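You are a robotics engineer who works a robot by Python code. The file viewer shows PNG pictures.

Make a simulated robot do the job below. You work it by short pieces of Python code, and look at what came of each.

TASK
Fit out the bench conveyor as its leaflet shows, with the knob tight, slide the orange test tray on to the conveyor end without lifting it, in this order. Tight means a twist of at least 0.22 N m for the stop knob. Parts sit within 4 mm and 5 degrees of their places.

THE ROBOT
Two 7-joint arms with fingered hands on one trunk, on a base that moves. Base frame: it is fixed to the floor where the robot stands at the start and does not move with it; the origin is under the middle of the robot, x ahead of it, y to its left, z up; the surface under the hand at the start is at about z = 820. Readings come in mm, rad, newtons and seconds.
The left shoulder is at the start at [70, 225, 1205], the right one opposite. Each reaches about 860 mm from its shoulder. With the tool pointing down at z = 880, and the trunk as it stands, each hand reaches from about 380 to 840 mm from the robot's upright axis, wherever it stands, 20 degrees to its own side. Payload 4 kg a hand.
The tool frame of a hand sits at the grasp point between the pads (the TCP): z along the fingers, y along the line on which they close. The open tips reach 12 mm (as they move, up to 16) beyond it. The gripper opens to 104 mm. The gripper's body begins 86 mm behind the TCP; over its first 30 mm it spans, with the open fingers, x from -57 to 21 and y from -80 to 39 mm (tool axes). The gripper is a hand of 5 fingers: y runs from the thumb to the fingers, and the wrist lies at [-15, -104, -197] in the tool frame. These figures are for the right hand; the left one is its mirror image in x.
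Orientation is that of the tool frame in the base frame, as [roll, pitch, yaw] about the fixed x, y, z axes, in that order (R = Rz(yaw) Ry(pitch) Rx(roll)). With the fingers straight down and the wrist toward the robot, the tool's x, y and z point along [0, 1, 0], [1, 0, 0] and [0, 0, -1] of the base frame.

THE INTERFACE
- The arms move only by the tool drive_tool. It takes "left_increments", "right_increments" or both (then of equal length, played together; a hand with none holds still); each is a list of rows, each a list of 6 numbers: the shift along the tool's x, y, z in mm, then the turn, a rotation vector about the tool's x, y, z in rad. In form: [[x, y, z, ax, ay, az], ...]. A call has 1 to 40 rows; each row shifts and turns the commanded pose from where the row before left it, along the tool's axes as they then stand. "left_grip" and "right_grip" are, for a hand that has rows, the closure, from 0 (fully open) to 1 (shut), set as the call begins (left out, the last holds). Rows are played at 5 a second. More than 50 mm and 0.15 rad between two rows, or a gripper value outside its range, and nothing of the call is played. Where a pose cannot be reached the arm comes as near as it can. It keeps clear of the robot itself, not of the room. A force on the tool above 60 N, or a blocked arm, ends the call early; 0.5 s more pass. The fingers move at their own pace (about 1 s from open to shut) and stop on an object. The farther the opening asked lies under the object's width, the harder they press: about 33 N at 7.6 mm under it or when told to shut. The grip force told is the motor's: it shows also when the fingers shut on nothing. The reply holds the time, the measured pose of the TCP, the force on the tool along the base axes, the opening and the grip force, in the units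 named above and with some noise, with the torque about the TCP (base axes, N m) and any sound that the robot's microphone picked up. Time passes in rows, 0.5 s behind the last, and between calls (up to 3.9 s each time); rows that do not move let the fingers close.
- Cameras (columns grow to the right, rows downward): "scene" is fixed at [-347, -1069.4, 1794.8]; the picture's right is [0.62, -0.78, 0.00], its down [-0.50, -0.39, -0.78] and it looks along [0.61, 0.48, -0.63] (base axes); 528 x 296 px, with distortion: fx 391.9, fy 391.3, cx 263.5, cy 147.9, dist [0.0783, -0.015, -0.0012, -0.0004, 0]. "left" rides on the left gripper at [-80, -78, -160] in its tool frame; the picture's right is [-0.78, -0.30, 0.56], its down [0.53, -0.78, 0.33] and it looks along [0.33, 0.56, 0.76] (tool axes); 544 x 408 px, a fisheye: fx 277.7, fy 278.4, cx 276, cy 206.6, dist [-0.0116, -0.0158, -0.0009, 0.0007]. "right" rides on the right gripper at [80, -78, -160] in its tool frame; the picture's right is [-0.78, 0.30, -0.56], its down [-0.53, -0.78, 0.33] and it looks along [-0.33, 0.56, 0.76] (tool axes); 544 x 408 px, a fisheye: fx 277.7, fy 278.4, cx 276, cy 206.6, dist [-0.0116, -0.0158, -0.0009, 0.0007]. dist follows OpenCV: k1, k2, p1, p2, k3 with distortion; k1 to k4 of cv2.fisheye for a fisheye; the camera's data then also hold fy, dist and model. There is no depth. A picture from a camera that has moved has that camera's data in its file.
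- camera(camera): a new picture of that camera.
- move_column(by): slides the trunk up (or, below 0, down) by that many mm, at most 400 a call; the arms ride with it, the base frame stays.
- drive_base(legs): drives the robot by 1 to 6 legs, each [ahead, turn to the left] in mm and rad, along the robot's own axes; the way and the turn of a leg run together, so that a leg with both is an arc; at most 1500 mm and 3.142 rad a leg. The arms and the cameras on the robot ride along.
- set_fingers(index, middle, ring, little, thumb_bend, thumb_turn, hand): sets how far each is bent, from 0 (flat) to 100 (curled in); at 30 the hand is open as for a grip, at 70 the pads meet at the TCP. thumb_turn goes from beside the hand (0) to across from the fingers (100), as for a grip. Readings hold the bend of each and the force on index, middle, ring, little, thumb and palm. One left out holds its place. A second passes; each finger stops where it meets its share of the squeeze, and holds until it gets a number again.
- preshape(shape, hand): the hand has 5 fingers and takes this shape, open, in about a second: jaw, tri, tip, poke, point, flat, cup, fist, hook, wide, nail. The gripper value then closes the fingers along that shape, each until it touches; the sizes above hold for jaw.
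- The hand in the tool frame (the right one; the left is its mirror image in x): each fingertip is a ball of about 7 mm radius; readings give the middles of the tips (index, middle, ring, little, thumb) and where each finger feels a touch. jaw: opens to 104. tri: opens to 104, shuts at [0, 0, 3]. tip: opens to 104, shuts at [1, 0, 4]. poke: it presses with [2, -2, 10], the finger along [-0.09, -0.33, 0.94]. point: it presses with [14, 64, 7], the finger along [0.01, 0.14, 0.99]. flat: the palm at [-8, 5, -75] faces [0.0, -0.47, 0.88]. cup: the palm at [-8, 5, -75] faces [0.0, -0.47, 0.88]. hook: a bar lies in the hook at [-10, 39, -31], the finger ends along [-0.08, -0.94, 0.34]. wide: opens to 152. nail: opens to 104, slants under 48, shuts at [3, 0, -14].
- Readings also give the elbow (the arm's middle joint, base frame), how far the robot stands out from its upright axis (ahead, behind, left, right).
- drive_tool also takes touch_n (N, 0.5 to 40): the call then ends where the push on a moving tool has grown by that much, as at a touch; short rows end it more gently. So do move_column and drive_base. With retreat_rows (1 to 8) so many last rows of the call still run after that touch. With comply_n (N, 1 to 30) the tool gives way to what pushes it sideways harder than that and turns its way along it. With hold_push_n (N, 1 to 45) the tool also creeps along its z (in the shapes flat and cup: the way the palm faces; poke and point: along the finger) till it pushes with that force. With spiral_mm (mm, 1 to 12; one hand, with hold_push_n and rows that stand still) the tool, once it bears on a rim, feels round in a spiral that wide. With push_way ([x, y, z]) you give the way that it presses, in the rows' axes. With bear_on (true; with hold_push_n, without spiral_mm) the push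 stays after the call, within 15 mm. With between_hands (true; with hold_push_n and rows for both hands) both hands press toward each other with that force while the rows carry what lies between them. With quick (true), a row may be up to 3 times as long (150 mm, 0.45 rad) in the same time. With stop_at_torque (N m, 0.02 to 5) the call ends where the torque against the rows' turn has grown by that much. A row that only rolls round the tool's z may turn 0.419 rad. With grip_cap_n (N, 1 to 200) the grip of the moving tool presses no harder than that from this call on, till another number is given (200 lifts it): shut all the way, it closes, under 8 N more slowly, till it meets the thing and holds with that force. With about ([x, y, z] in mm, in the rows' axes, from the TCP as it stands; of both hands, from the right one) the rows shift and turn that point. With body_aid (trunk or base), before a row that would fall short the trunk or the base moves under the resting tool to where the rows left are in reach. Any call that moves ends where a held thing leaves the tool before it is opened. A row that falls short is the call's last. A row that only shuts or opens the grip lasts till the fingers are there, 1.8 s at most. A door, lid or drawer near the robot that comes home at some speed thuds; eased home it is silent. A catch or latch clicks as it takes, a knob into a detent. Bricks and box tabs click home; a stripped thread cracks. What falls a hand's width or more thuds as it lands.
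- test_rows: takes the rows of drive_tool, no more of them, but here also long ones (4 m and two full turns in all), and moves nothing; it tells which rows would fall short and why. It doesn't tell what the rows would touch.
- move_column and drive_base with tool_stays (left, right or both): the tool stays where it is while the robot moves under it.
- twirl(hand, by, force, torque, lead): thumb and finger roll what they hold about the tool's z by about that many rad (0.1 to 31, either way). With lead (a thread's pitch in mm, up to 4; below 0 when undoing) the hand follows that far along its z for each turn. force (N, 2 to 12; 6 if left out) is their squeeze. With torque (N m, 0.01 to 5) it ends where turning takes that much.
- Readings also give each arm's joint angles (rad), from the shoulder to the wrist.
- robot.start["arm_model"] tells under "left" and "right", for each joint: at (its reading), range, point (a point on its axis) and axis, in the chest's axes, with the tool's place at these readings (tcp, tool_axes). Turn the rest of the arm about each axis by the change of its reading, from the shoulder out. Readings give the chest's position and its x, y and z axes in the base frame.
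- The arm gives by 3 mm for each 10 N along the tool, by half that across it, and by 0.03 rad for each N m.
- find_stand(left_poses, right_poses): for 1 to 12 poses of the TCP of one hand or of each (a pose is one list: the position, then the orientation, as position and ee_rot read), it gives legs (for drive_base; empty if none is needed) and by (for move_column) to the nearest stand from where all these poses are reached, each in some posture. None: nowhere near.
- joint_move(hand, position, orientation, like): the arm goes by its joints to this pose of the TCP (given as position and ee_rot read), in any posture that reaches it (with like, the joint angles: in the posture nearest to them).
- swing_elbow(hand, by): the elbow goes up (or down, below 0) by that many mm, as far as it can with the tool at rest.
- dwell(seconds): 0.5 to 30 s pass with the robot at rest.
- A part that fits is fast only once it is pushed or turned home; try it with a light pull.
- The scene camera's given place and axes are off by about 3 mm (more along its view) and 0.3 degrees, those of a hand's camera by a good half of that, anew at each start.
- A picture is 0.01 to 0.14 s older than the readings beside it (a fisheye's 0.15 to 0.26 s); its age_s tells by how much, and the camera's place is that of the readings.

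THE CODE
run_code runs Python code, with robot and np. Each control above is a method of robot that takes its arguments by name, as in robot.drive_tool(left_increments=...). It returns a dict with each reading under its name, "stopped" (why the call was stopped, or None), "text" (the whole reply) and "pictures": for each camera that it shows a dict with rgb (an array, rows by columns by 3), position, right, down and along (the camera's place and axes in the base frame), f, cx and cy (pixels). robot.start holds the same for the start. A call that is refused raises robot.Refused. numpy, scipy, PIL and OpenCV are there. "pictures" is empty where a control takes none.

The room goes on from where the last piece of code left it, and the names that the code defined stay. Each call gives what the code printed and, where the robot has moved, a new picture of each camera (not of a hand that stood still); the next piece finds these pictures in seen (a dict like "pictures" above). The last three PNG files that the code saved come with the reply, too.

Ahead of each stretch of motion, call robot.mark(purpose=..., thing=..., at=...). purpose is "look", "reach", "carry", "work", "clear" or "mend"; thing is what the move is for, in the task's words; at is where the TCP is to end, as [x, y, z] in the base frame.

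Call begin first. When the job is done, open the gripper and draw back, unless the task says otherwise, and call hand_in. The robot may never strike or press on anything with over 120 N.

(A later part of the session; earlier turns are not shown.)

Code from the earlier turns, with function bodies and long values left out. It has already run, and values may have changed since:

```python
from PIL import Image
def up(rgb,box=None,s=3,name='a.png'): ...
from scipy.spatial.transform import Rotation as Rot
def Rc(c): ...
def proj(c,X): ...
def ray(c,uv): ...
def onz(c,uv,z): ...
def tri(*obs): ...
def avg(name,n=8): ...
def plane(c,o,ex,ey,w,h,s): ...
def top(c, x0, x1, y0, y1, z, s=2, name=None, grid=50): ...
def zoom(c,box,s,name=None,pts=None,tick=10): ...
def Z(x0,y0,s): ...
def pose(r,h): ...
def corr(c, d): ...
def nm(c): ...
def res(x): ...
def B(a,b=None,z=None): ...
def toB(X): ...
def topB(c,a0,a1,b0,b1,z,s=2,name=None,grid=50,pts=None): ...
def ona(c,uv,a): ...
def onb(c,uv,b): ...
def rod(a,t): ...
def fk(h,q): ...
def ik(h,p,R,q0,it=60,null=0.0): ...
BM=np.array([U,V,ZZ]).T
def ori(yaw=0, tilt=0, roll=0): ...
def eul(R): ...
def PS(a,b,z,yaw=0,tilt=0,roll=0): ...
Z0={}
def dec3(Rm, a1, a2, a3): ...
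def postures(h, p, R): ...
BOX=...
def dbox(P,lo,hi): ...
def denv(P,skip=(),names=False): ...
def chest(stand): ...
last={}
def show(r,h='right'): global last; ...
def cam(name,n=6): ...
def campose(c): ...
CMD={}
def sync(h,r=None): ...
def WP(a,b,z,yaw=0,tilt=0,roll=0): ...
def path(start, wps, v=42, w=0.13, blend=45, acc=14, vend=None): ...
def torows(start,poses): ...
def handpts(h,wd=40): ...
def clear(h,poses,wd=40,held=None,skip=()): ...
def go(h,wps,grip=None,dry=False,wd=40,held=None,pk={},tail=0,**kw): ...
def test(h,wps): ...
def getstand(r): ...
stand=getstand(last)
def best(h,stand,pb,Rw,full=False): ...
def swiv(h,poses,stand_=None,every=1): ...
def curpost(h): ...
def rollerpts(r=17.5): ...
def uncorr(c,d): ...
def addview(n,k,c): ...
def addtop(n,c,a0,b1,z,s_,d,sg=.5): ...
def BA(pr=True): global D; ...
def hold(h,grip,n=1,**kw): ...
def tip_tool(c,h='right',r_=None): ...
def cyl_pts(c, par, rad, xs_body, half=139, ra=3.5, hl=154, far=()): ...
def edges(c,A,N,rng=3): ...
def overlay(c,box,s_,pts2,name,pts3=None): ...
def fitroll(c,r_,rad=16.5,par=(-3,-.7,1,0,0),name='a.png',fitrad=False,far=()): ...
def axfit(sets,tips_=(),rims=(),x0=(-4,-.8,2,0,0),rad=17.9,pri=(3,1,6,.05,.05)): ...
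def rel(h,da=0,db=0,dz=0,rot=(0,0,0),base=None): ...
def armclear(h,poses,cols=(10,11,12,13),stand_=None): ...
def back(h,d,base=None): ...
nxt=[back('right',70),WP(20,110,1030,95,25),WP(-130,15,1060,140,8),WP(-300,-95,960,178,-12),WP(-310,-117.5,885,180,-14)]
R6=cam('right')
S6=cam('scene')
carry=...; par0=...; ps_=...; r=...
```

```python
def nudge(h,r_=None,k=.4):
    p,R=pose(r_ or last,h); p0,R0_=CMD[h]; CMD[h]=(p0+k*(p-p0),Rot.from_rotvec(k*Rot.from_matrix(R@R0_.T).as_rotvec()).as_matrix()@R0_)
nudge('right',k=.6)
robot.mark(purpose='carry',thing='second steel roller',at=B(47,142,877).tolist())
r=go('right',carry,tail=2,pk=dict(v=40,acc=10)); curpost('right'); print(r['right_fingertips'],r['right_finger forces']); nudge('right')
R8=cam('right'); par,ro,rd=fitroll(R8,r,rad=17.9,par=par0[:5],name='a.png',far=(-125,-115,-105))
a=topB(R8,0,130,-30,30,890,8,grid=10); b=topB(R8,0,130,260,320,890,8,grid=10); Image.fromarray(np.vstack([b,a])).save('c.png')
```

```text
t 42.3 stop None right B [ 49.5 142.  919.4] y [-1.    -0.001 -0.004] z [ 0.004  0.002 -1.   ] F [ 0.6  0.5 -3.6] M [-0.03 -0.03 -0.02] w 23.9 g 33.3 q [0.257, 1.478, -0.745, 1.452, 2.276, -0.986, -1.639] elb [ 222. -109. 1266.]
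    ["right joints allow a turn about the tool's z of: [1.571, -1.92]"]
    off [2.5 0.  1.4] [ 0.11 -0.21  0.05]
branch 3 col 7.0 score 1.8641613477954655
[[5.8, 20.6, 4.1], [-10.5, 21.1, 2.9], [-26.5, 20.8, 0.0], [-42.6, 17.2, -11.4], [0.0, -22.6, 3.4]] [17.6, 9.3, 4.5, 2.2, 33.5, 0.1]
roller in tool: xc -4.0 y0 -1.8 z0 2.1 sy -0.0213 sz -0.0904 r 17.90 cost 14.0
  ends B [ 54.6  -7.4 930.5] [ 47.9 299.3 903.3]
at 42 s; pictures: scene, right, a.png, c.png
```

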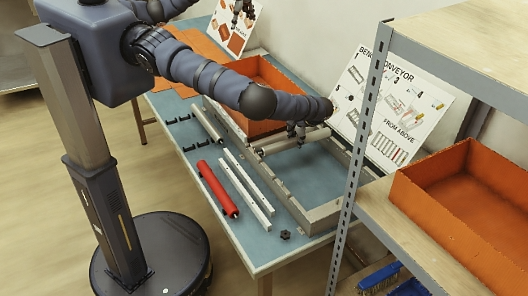

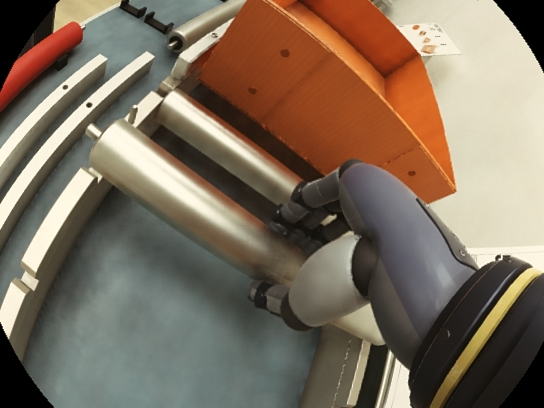

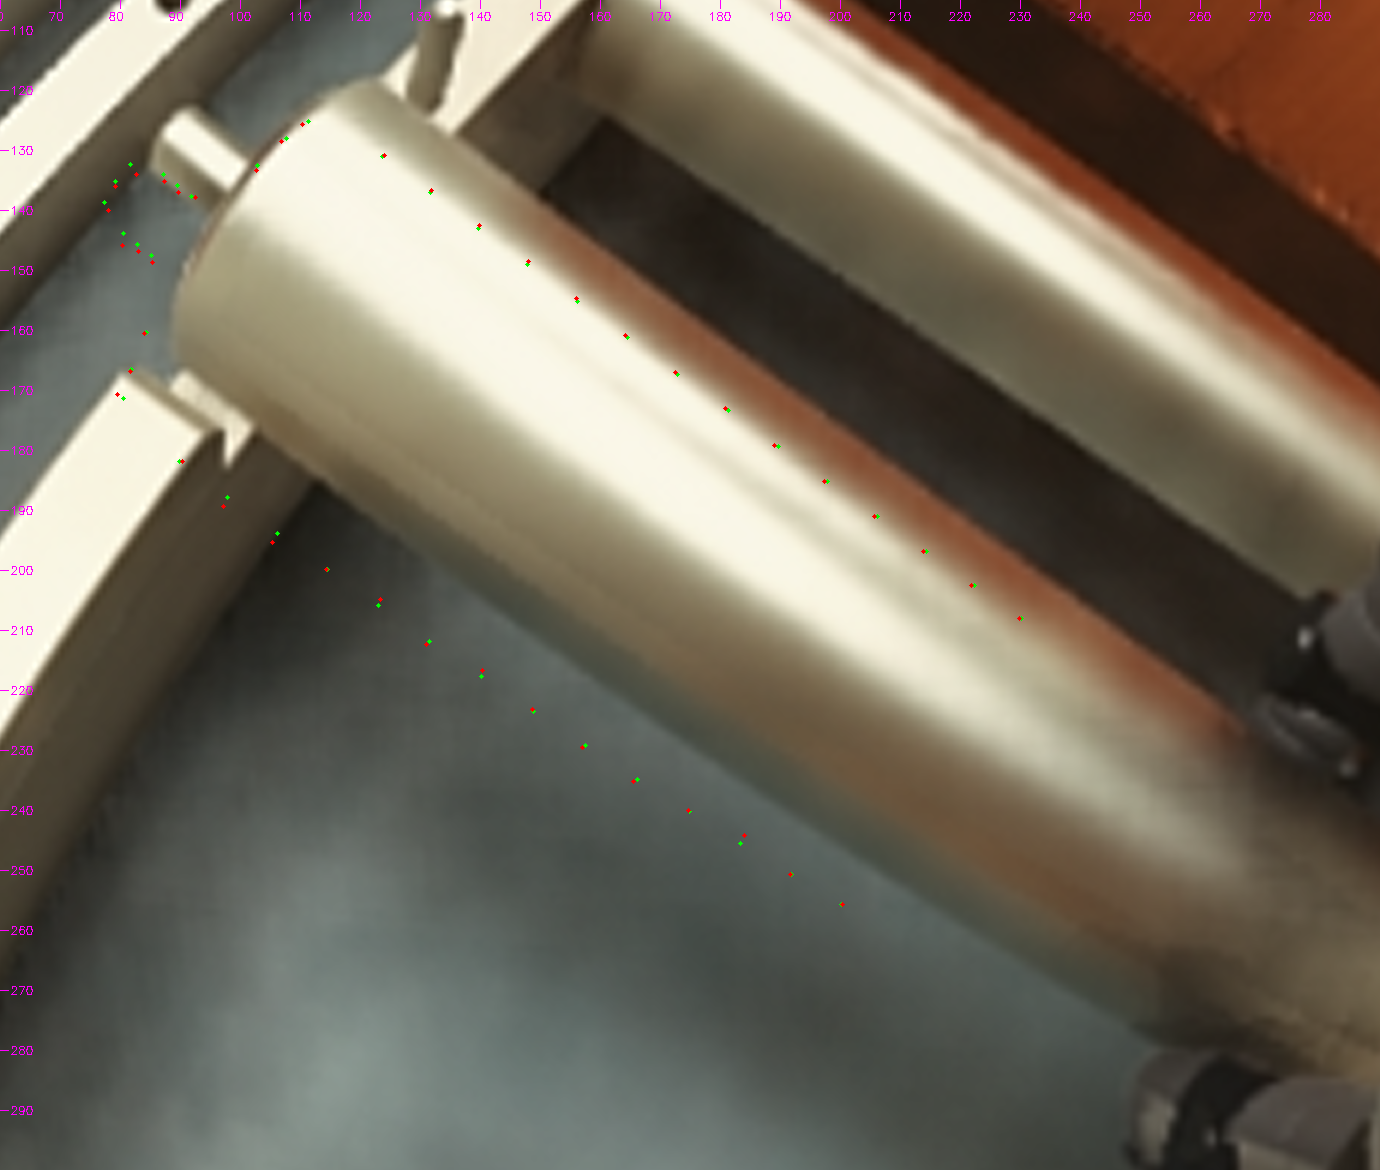

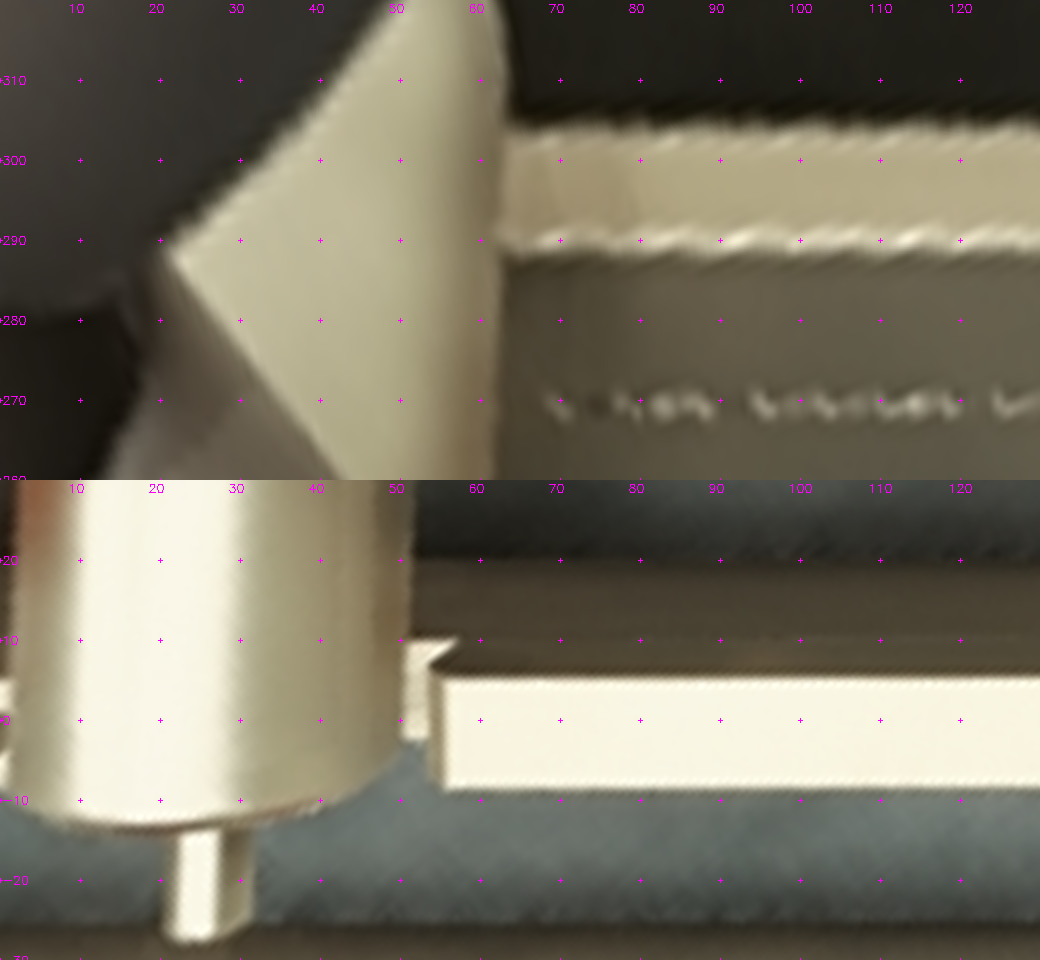

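```python
S8=cam('scene',16)
zoom(S8,(248,115,340,165),15,'a.png')
zoom(R8,(315,285,405,375),10,'b.png');
```

```text
at 42 s; pictures: a.png, b.png
```

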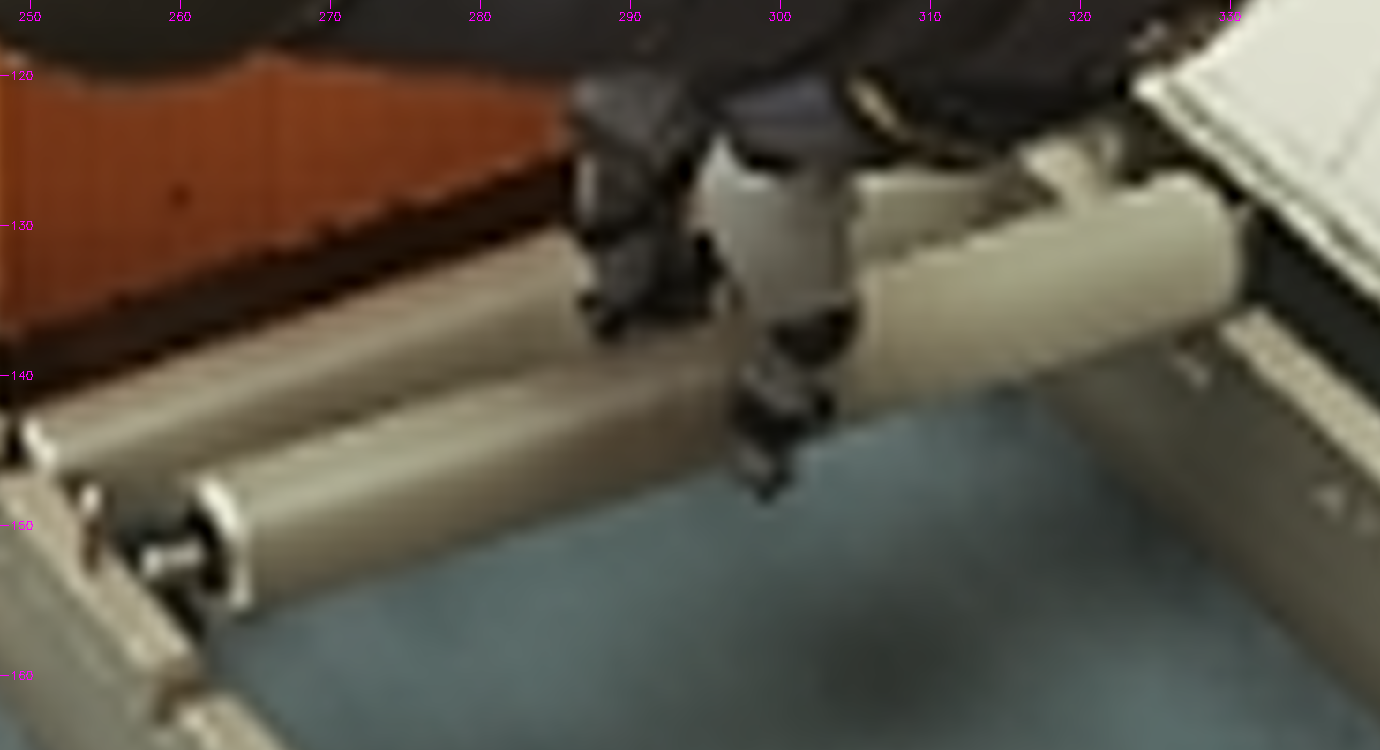

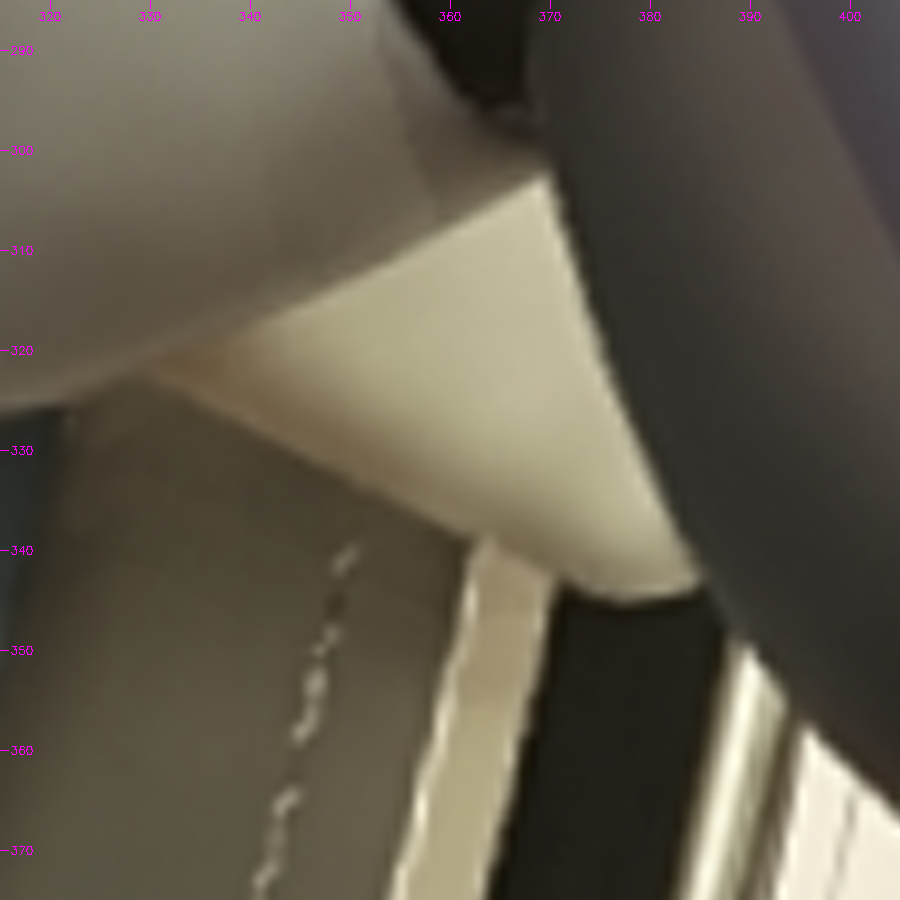

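```python
Rt=tip_tool(R8,'right',r); St=tip_tool(S8,'right',r)
za=Z(60,105,6); zc=Z(315,285,10); zs=Z(248,115,15)
up_=[za(*q) for q in [(385,79),(447,131),(545,194),(700,312),(900,463),(1100,615),(1240,718)]]
lo_=[za(*q) for q in [(255,425),(315,476),(500,612),(700,752),(900,886),(1100,1010)]]+[zc(*q) for q in [(160,382),(300,456),(470,540),(560,583)]]
sp=[zs(*q) for q in [(290,594),(450,548),(700,472),(900,412),(1000,380),(1200,318),(300,446),(450,398),(900,258),(1020,218)]]
x,ro,rd=axfit([(Rt,up_+lo_,None,.4),(St,sp,None,1.3),(Rt,[za(190,107),za(248,162),za(152,165),za(200,208)],3.9,.5)],tips_=[(St,zs(148,565),154,.5)],
  rims=[(Rt,za(248,163),139,.6),(Rt,za(300,110),139,.6),(Rt,za(185,265),139,.6),(St,zs(1246,250),-139,2),(Rt,zc(660,597),-139,1)],x0=(-4,-1,2,0.04,0),pri=(3,1.5,6,.1,.1))
p,R=pose(r,'right'); print(toB(p+R@(ro+154*rd)).round(1),toB(p+R@(ro-154*rd)).round(1))
overlay(Rt,(60,105,290,300),5,proj(Rt,cyl_pts(Rt,x,17.9,np.linspace(0,135,20),ra=3.9)[0]),'a.png');
```

```text
fit [-2.997  0.491 -1.959  0.03  -0.038] sd [0.508 0.331 0.703 0.004 0.008]
[-0.1 -0.8  1.7  1.7  1.5  0.7  0.4 -0.1  0.6 -0.  -0.3 -0.2 -0.6 -0.1
  0.3  0.3  0.2 -0.9 -0.2  0.1  0.5  0.3  0.3 -2.1 -1.5 -0.6  0.1 -1.3
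 -2.6 -0.1  0.5  0.2 -0.6  0.1 -0.3  0.  -0.2  0.1  0.3  1.  -0.7 -0.1
 -0.4]
[ 44.6  -8.8 926.8] [ 53.6 298.8 915.7]
at 42 s; pictures: a.png
```

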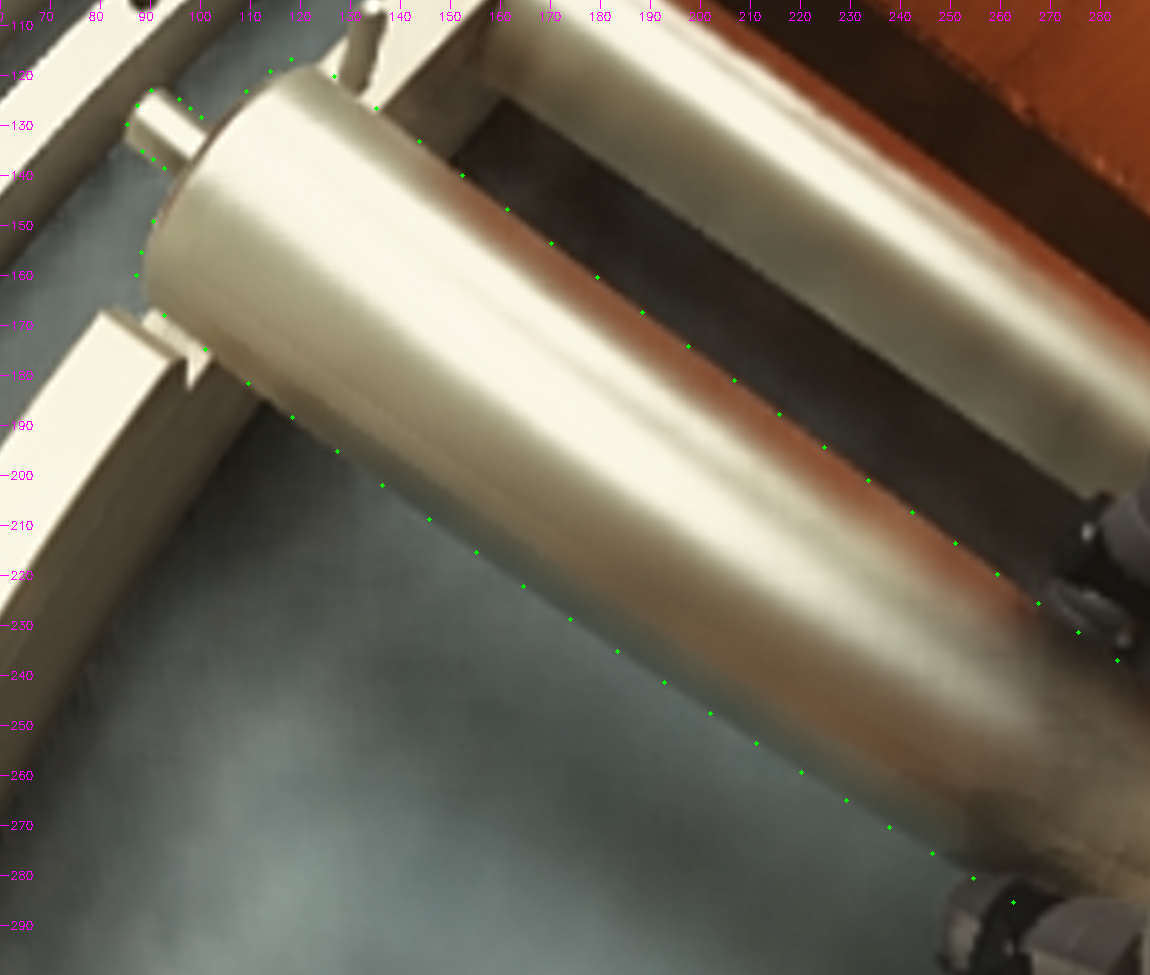

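```python
def alignpose(h,ro,rd,cB,dirB):
    p,R=CMD[h]; d=R@rd; t=BM@np.array(dirB,float); ax=np.cross(d,t); Rn=Rot.from_rotvec(ax/np.linalg.norm(ax)*np.arcsin(np.linalg.norm(ax))).as_matrix()@R
    return (B(*cB)-Rn@ro,Rn)
nudge('right',k=.3)
w1=alignpose('right',ro,rd,(47.3,146.1,912),(0,-1,0)); w2=alignpose('right',ro,rd,(47.3,146.1,874),(0,-1,0))
r=go('right',[w1,w2],touch_n=4,pk=dict(v=4.5,w=0.02,acc=3,blend=3))
p,R=pose(r,'right'); print(toB(p+R@(ro+154*rd)).round(1),toB(p+R@(ro-154*rd)).round(1))
R9=cam('right'); zoom(R9,(40,90,180,230),7,'a.png'); zoom(R9,(315,285,405,375),8,'b.png');
```

```text
t 45.4 stop stopped in row 12 (right hand): the force on the tool changed by as much as was asked; the commanded pose now lies on the row's line, as far along as the tool got right B [ 46.9 141.6 874.8] y [-0.999 -0.032 -0.001] z [-0.001  0.042 -0.999] F [-0.4  0.4 -1.4] M [-0.04  0.    0.04] w 23.9 g 32.4 q [0.229, 1.384, -0.756, 1.375, 2.251, -0.948, -1.747] elb [ 214. -104. 1232.]
    ["right joints allow a turn about the tool's z of: [0.698, -1.92]", "stopped in row 12 (right hand): the force on the tool changed by as much as was asked; the commanded pose now lies on the row's line, as far along as the tool got"]
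[ 46.7  -9.5 876.2] [ 46.1 298.5 877.3]
at 45 s; pictures: scene, right, a.png, b.png
```

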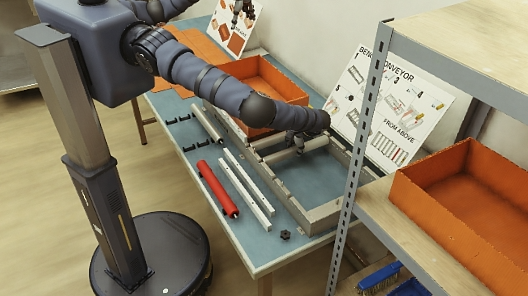

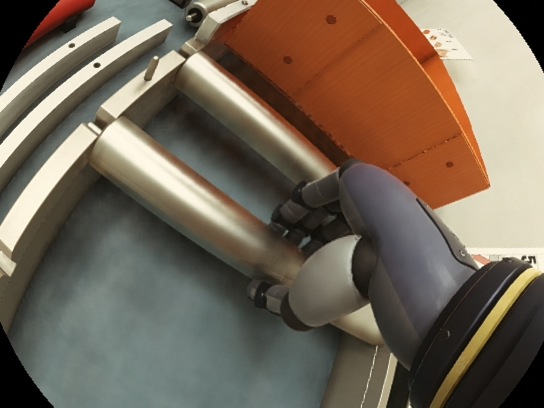

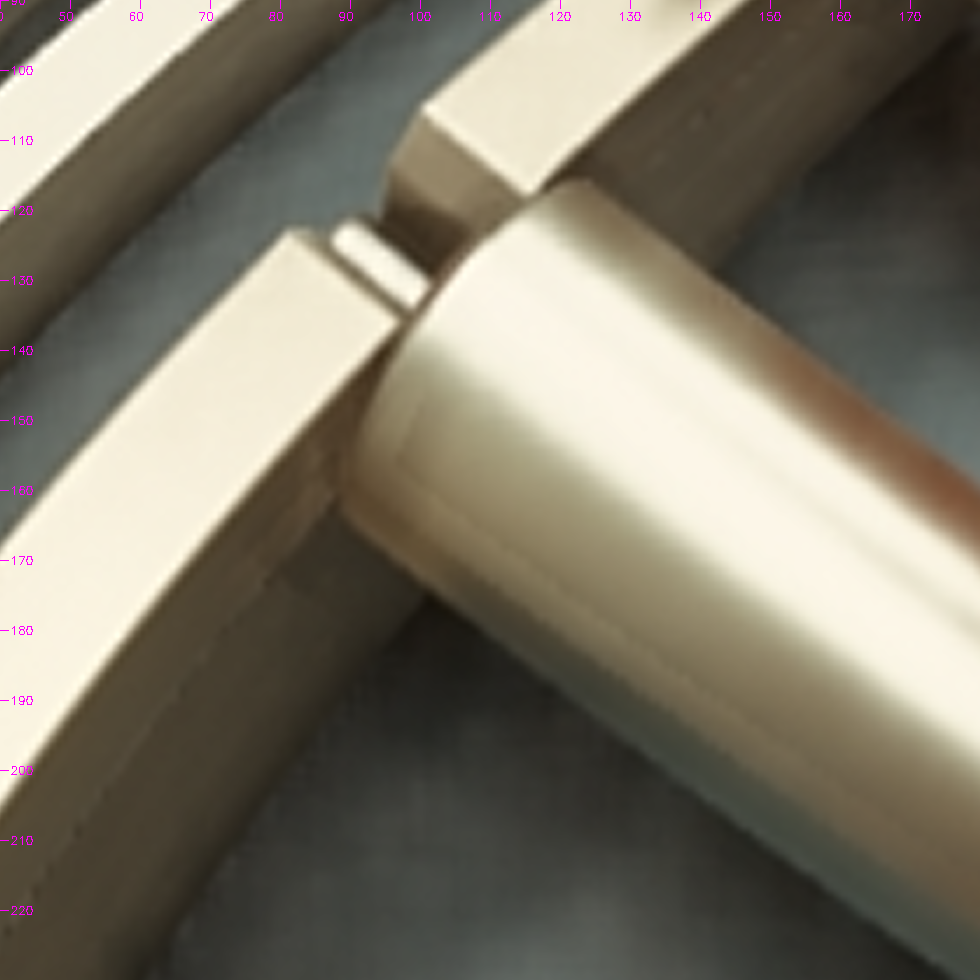

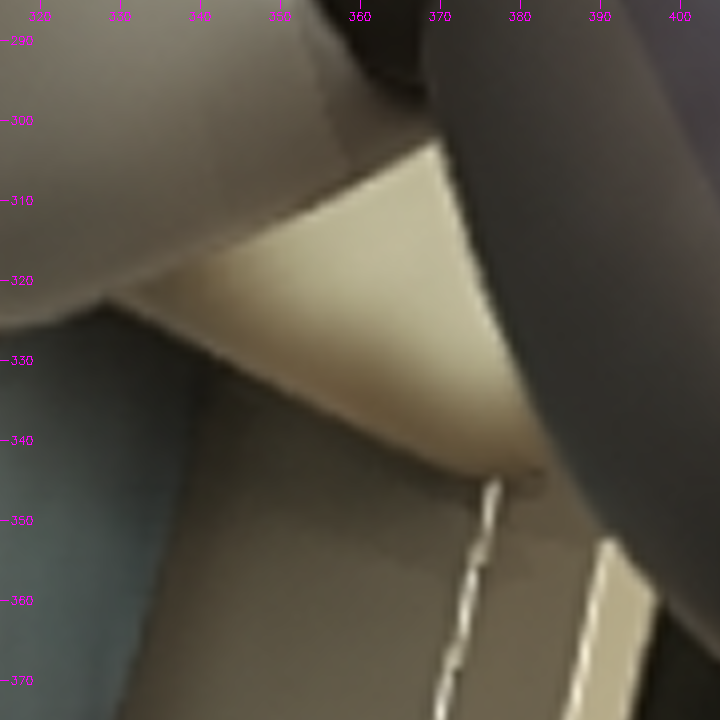

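```python
BOX['rol2']=([29,7,860],[65,285,895])
nxt=[WP(47,140,950,90,0),WP(10,100,1035,98,4),WP(-130,15,1060,140,8),WP(-295,-62,975,178,-16),WP(-310,-59,885,180,-19)]
ps_=path(CMD['right'],nxt); print(clear('right',ps_,48),armclear('right',ps_)); t_=robot.test_rows(right_increments=torows(CMD['right'],ps_))['text']; print(t_)
if 'every row' in t_:
    robot.mark(purpose='clear',thing='second steel roller',at=B(47,140,950).tolist())
    r=hold('right',0.54,1); nudge('right')
    robot.mark(purpose='reach',thing='third steel roller',at=B(-310,-59,845).tolist())
    r=go('right',nxt,tail=1); curpost('right'); nudge('right')
    R6=cam('right')
    topB(R6,-500,-100,-130,30,846,3.5,'a.png',grid=25,pts=[(-468,-58),(-160,-57.5)])
```

```text
{('hand', 'rol1'): (23, 0), ('hand', 'rol2'): (5, 0), ('hand', 'tray'): (13, 14), ('hand', 'near'): (13, 20), ('hand', 'fixN'): (9, 20)} {10: (68, 'tray', 20), 11: (66, 'tray', 20), 12: (44, 'tray', 20), 13: (35, 'tray', 20)}
every row is in reach
right fingertips at the last pose, as now bent (base frame): [[518.0, -80.0, 874.0], [524.0, -64.0, 875.0], [529.0, -49.0, 878.0], [535.0, -34.0, 891.0], [558.0, -90.0, 889.0]]
t 46.7 stop None right B [ 47.  141.9 874.7] y [-0.999 -0.032  0.002] z [-0.003  0.042 -0.999] F [ 0.1  0.8 -0.3] M [ 0.02 -0.01  0.01] w 48.2 g 0.0 q [0.23, 1.382, -0.754, 1.372, 2.251, -0.949, -1.747] elb [ 213. -106. 1233.]
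    ["right joints allow a turn about the tool's z of: [0.698, -1.92]"]
    tips [[6.1, 30.6, 2.3], [-11.0, 30.4, 3.8], [-27.7, 31.1, 0.1], [-42.5, 32.7, -11.9], [0.0, -33.3, 2.4]] ff [0.1, 0.0, 0.1, 0.0, 0.1, 0.1]
t 51.4 stop None right B [-309.9  -57.9  884.8] y [-0.003 -0.948 -0.317] z [ 0.002  0.317 -0.948] F [-0.3 -0.3  0.5] M [0.02 0.01 0.01] w 48.2 g 0.2 q [0.745, 0.515, -1.262, 1.923, 1.183, -1.63, -1.459] elb [ -16.  -10. 1089.]
    ["right joints allow a turn about the tool's z of: [2.967, -2.793]"]
    off [ 0.1  1.1 -0.2] [-0.52 -0.06 -0.22]
branch 3 col 12.0 score 1.178630128235202
at 51 s; pictures: scene, right, a.png
```

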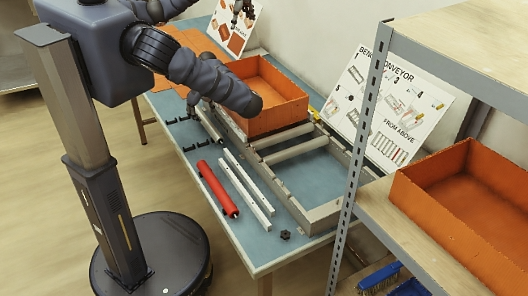

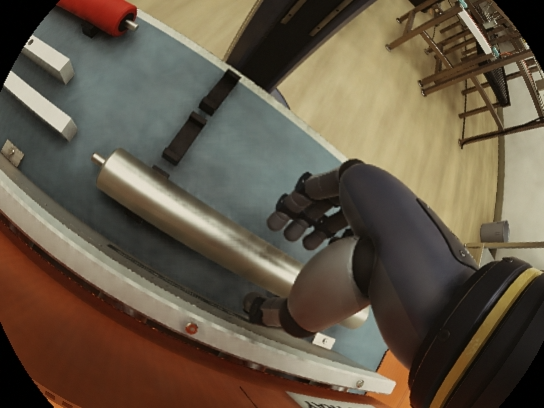

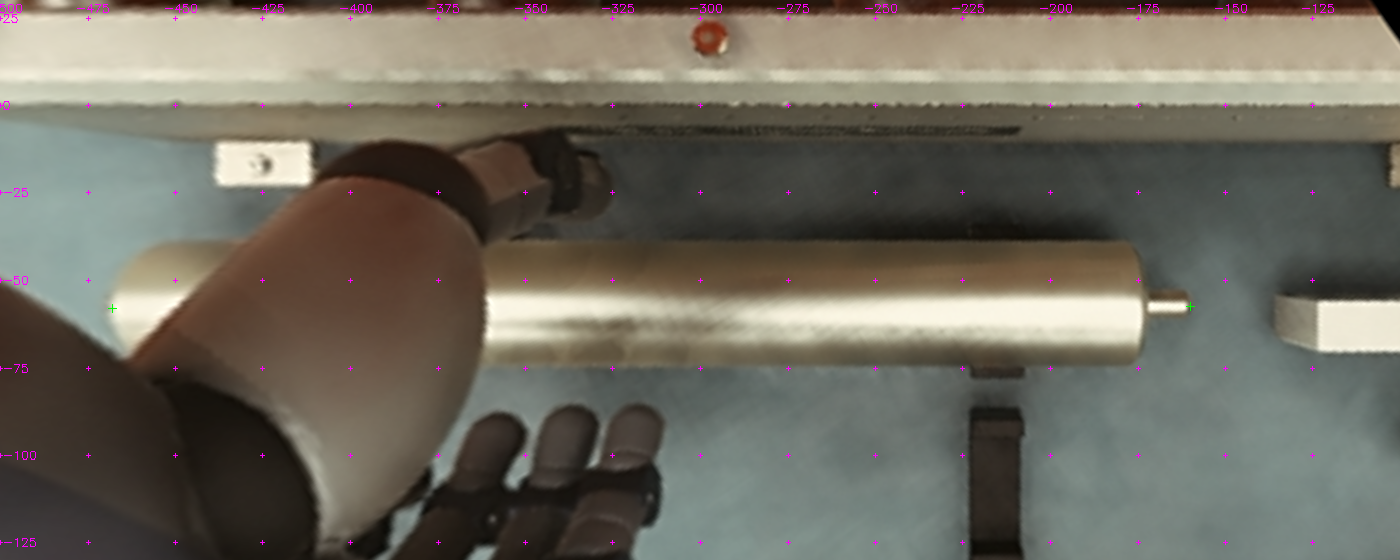

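```python
r=go('right',[WP(-310,-58.5,845,180,-19)],touch_n=8,pk=dict(v=12,acc=8))
if not r['stopped']:
    nudge('right'); r=hold('right',1.0,1); nudge('right')
    R7=cam('right'); par0,_,_=fitroll(R7,r,rad=17.9,par=(-4,-1.5,-1,0.,0.))
    carry=[WP(-310,-66,950,180,-17),WP(-250,-60,1030,172,-5),WP(-110,-10,1050,145,8),WP(150,120,1030,95,-5),WP(235,142,975,90,-10),WP(235,142,921,90,-10)]
    ps_=go('right',carry,dry=True,wd=33,held=rollerpts(18)); print(armclear('right',ps_,cols=(5,7,9,11,12))); swiv('right',ps_,every=3)
```

```text
t 53.7 stop None right B [-309.5  -58.   845.6] y [ 0.001 -0.945 -0.326] z [ 0.002  0.326 -0.945] F [0.1 0.5 0.2] M [0.01 0.01 0.03] w 48.2 g 0.0 q [0.7, 0.504, -1.306, 1.84, 1.114, -1.553, -1.52] elb [ -16.  -18. 1080.]
    ["right joints allow a turn about the tool's z of: [2.793, -2.793]"]
    off [0.5 0.5 0.6] [ 0.06 -0.11  0.01]
t 55.0 stop None right B [-309.5  -57.8  845.4] y [ 0.001 -0.945 -0.326] z [ 0.002  0.326 -0.945] F [-0.2  0.1 -0.3] M [ 0.04 -0.04  0.11] w 32.6 g 33.2 q [0.7, 0.504, -1.306, 1.84, 1.114, -1.553, -1.522] elb [ -16.  -18. 1080.]
    ["right joints allow a turn about the tool's z of: [2.793, -2.793]"]
    tips [[5.9, 21.7, 3.9], [-11.1, 23.3, 3.7], [-28.4, 23.0, 0.5], [-42.7, 20.9, -12.3], [0.1, -22.8, 1.8]] ff [7.8, 5.0, 2.6, 0.1, 14.8, 0.0]
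roller in tool: xc -5.1 y0 -1.6 z0 3.6 sy -0.0143 sz -0.0301 r 17.90 cost 10.4
  ends B [-160.6  -54.5  847.8] [-468.4  -55.7  837. ]
22 rows {('hand', 'table'): (16, 0), ('hand', 'near'): (16, 0), ('hand', 'fixN'): (17, 0), ('hand', 'tray'): (16, 0), ('held', 'table'): (16, 0), ('held', 'tray'): (21, 12), ('held', 'near'): (14, 21), ('held', 'far'): (18, 21), ('held', 'leaf'): (19, 21)}
every row is in reach
right fingertips at the last pose, as now bent (base frame): [[516.0, -639.0, 912.0], [532.0, -645.0, 912.0], [548.0, -651.0, 916.0], [561.0, -656.0, 928.0], [505.0, -682.0, 922.0]]
{5: (41, 'tray', 0), 7: (41, 'tray', 0), 9: (41, 'tray', 0), 11: (41, 'tray', 0), 12: (36, 'tray', 0)}
 0 [-310.  -59.  855.] 413  2|.....-+++++++++-.................... 3|.....-+++++++++-....................
 3 [-302.  -65.  957.] 366  2|....-+######+-...................... 3|....-+######+-......................
 6 [-217.  -48. 1035.] 342  0|.....--............................. 1|.....--............................. 2|......+#####+-...................... 3|......+#####+-......................
 9 [-111.  -10. 1049.] 370  0|..-+###+............................ 1|....-+#+............................ 2|........###+-.................----.. 3|........###+-.................----..
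12 [1.000e+00 4.600e+01 1.041e+03] 419  0|.-+######-.......................... 1|....-+###-.......................... 2|.........##+-...............-+###+-- 3|.........##+-...............-++--..-
15 [ 113.  102. 1033.] 486  0|++########---.....................-- 1|-...-+####---.....................-- 2|----.....-#+--..............-+####++ 3|-........-#+--...................--+
18 [219. 138. 983.] 560  0|+#######-.........................-+ 1|-...-+##-.........................-+ 2|-.......####+--...........--+####++- 3|-.......####+--...........------+++-
21 [235. 142. 921.] 585  0|.----............................... 1|....-............................... 2|.....-#######++--.......--++###++-.. 3|.....-#######++--.......--+++-+++-..
at 55 s; pictures: scene, right, a.png
```

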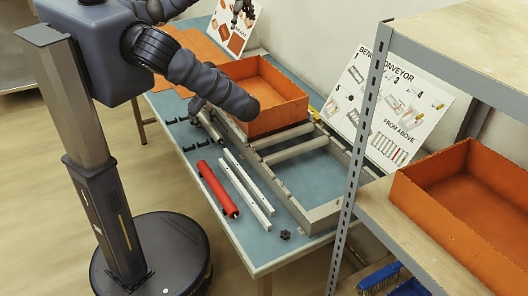

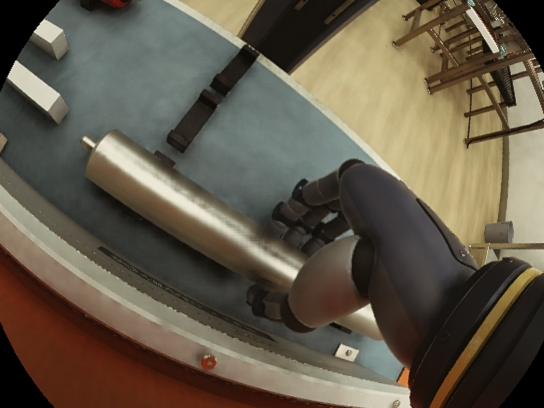

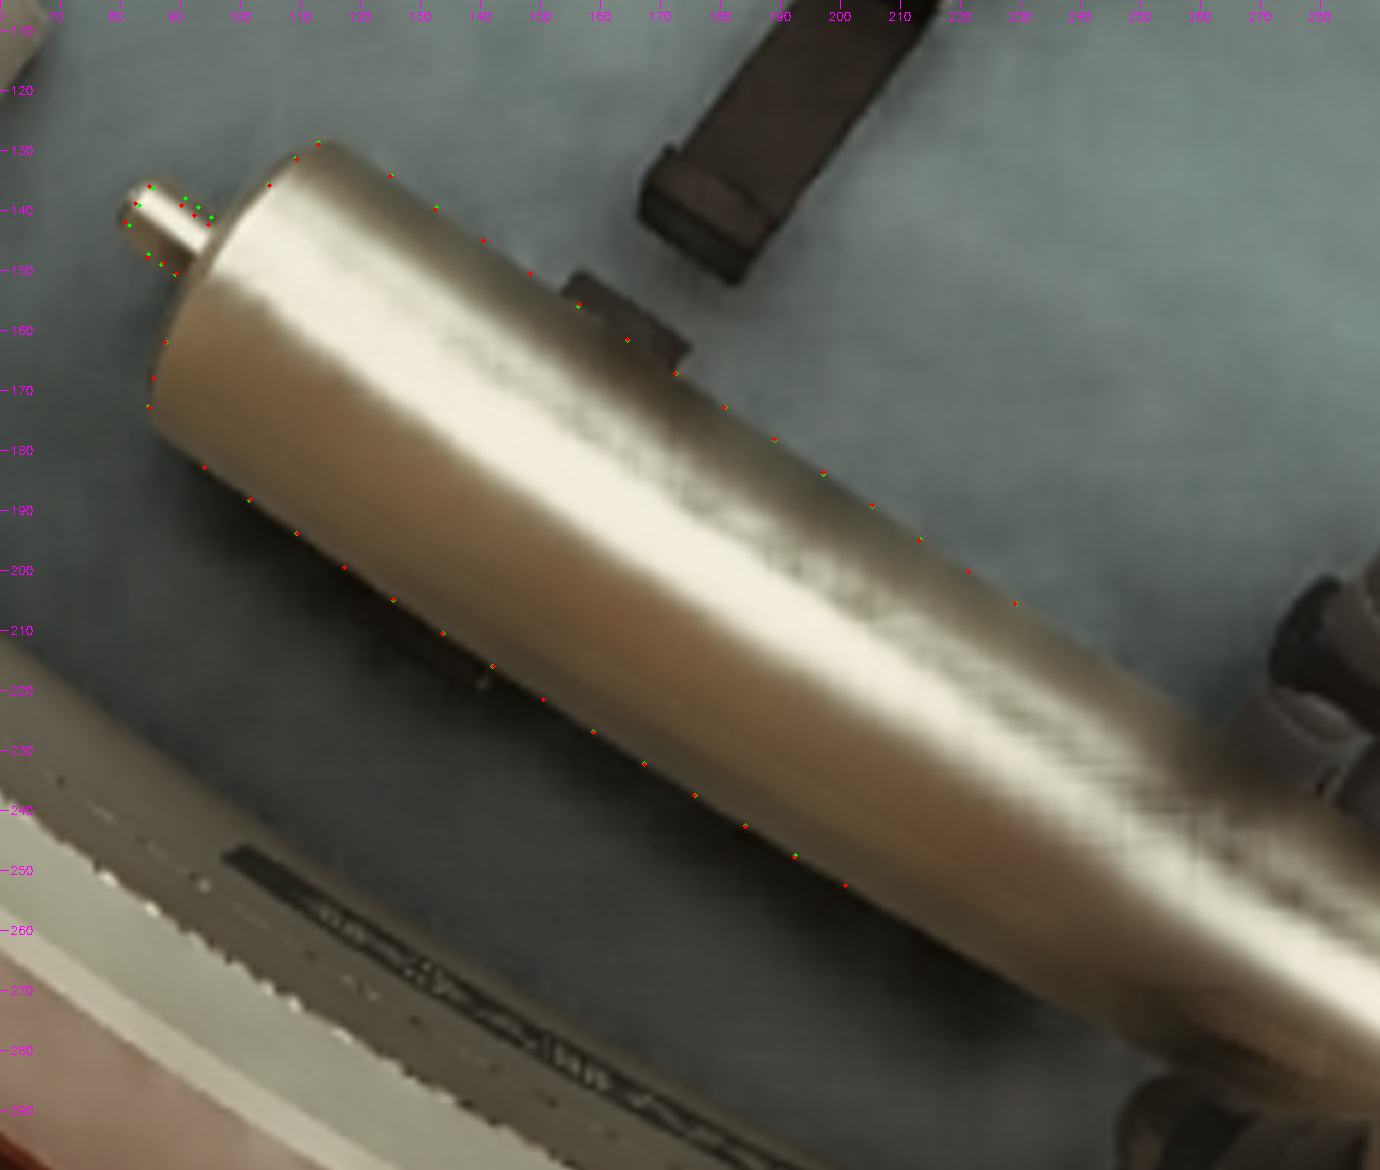

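```python
robot.mark(purpose='carry',thing='third steel roller',at=B(235,142,877).tolist())
r=go('right',carry,tail=2,pk=dict(v=40,acc=7,vend=10)); curpost('right'); print(r['right_fingertips'],r['right_finger forces']); nudge('right')
R8=cam('right'); S8=cam('scene',16)
zoom(R8,(60,105,290,300),6,'a.png'); zoom(R8,(315,285,405,375),10,'b.png'); zoom(S8,(275,145,385,205),13,'c.png');
```

```text
t 60.6 stop None right B [234.7 141.2 919.3] y [-0.984  0.003 -0.176] z [ 0.176 -0.003 -0.984] F [ 0.8  0.8 -3.6] M [-0.02  0.    0.02] w 25.5 g 32.5 q [0.424, 1.517, -0.981, 0.99, 2.342, -1.237, -1.99] elb [ 224. -109. 1272.]
    ["right joints allow a turn about the tool's z of: [1.745, -1.396]"]
    off [-0.3 -0.8 -1.7] [-0.11 -0.12 -0.18]
branch 3 col 6.5 score 1.44989048443535
[[4.6, 22.2, 4.6], [-11.9, 22.0, 4.0], [-26.5, 21.3, 0.5], [-42.2, 18.9, -12.3], [-2.2, -22.1, 2.2]] [15.8, 10.7, 5.6, 0.0, 31.2, 0.0]
at 61 s; pictures: scene, right, a.png, b.png, c.png
```

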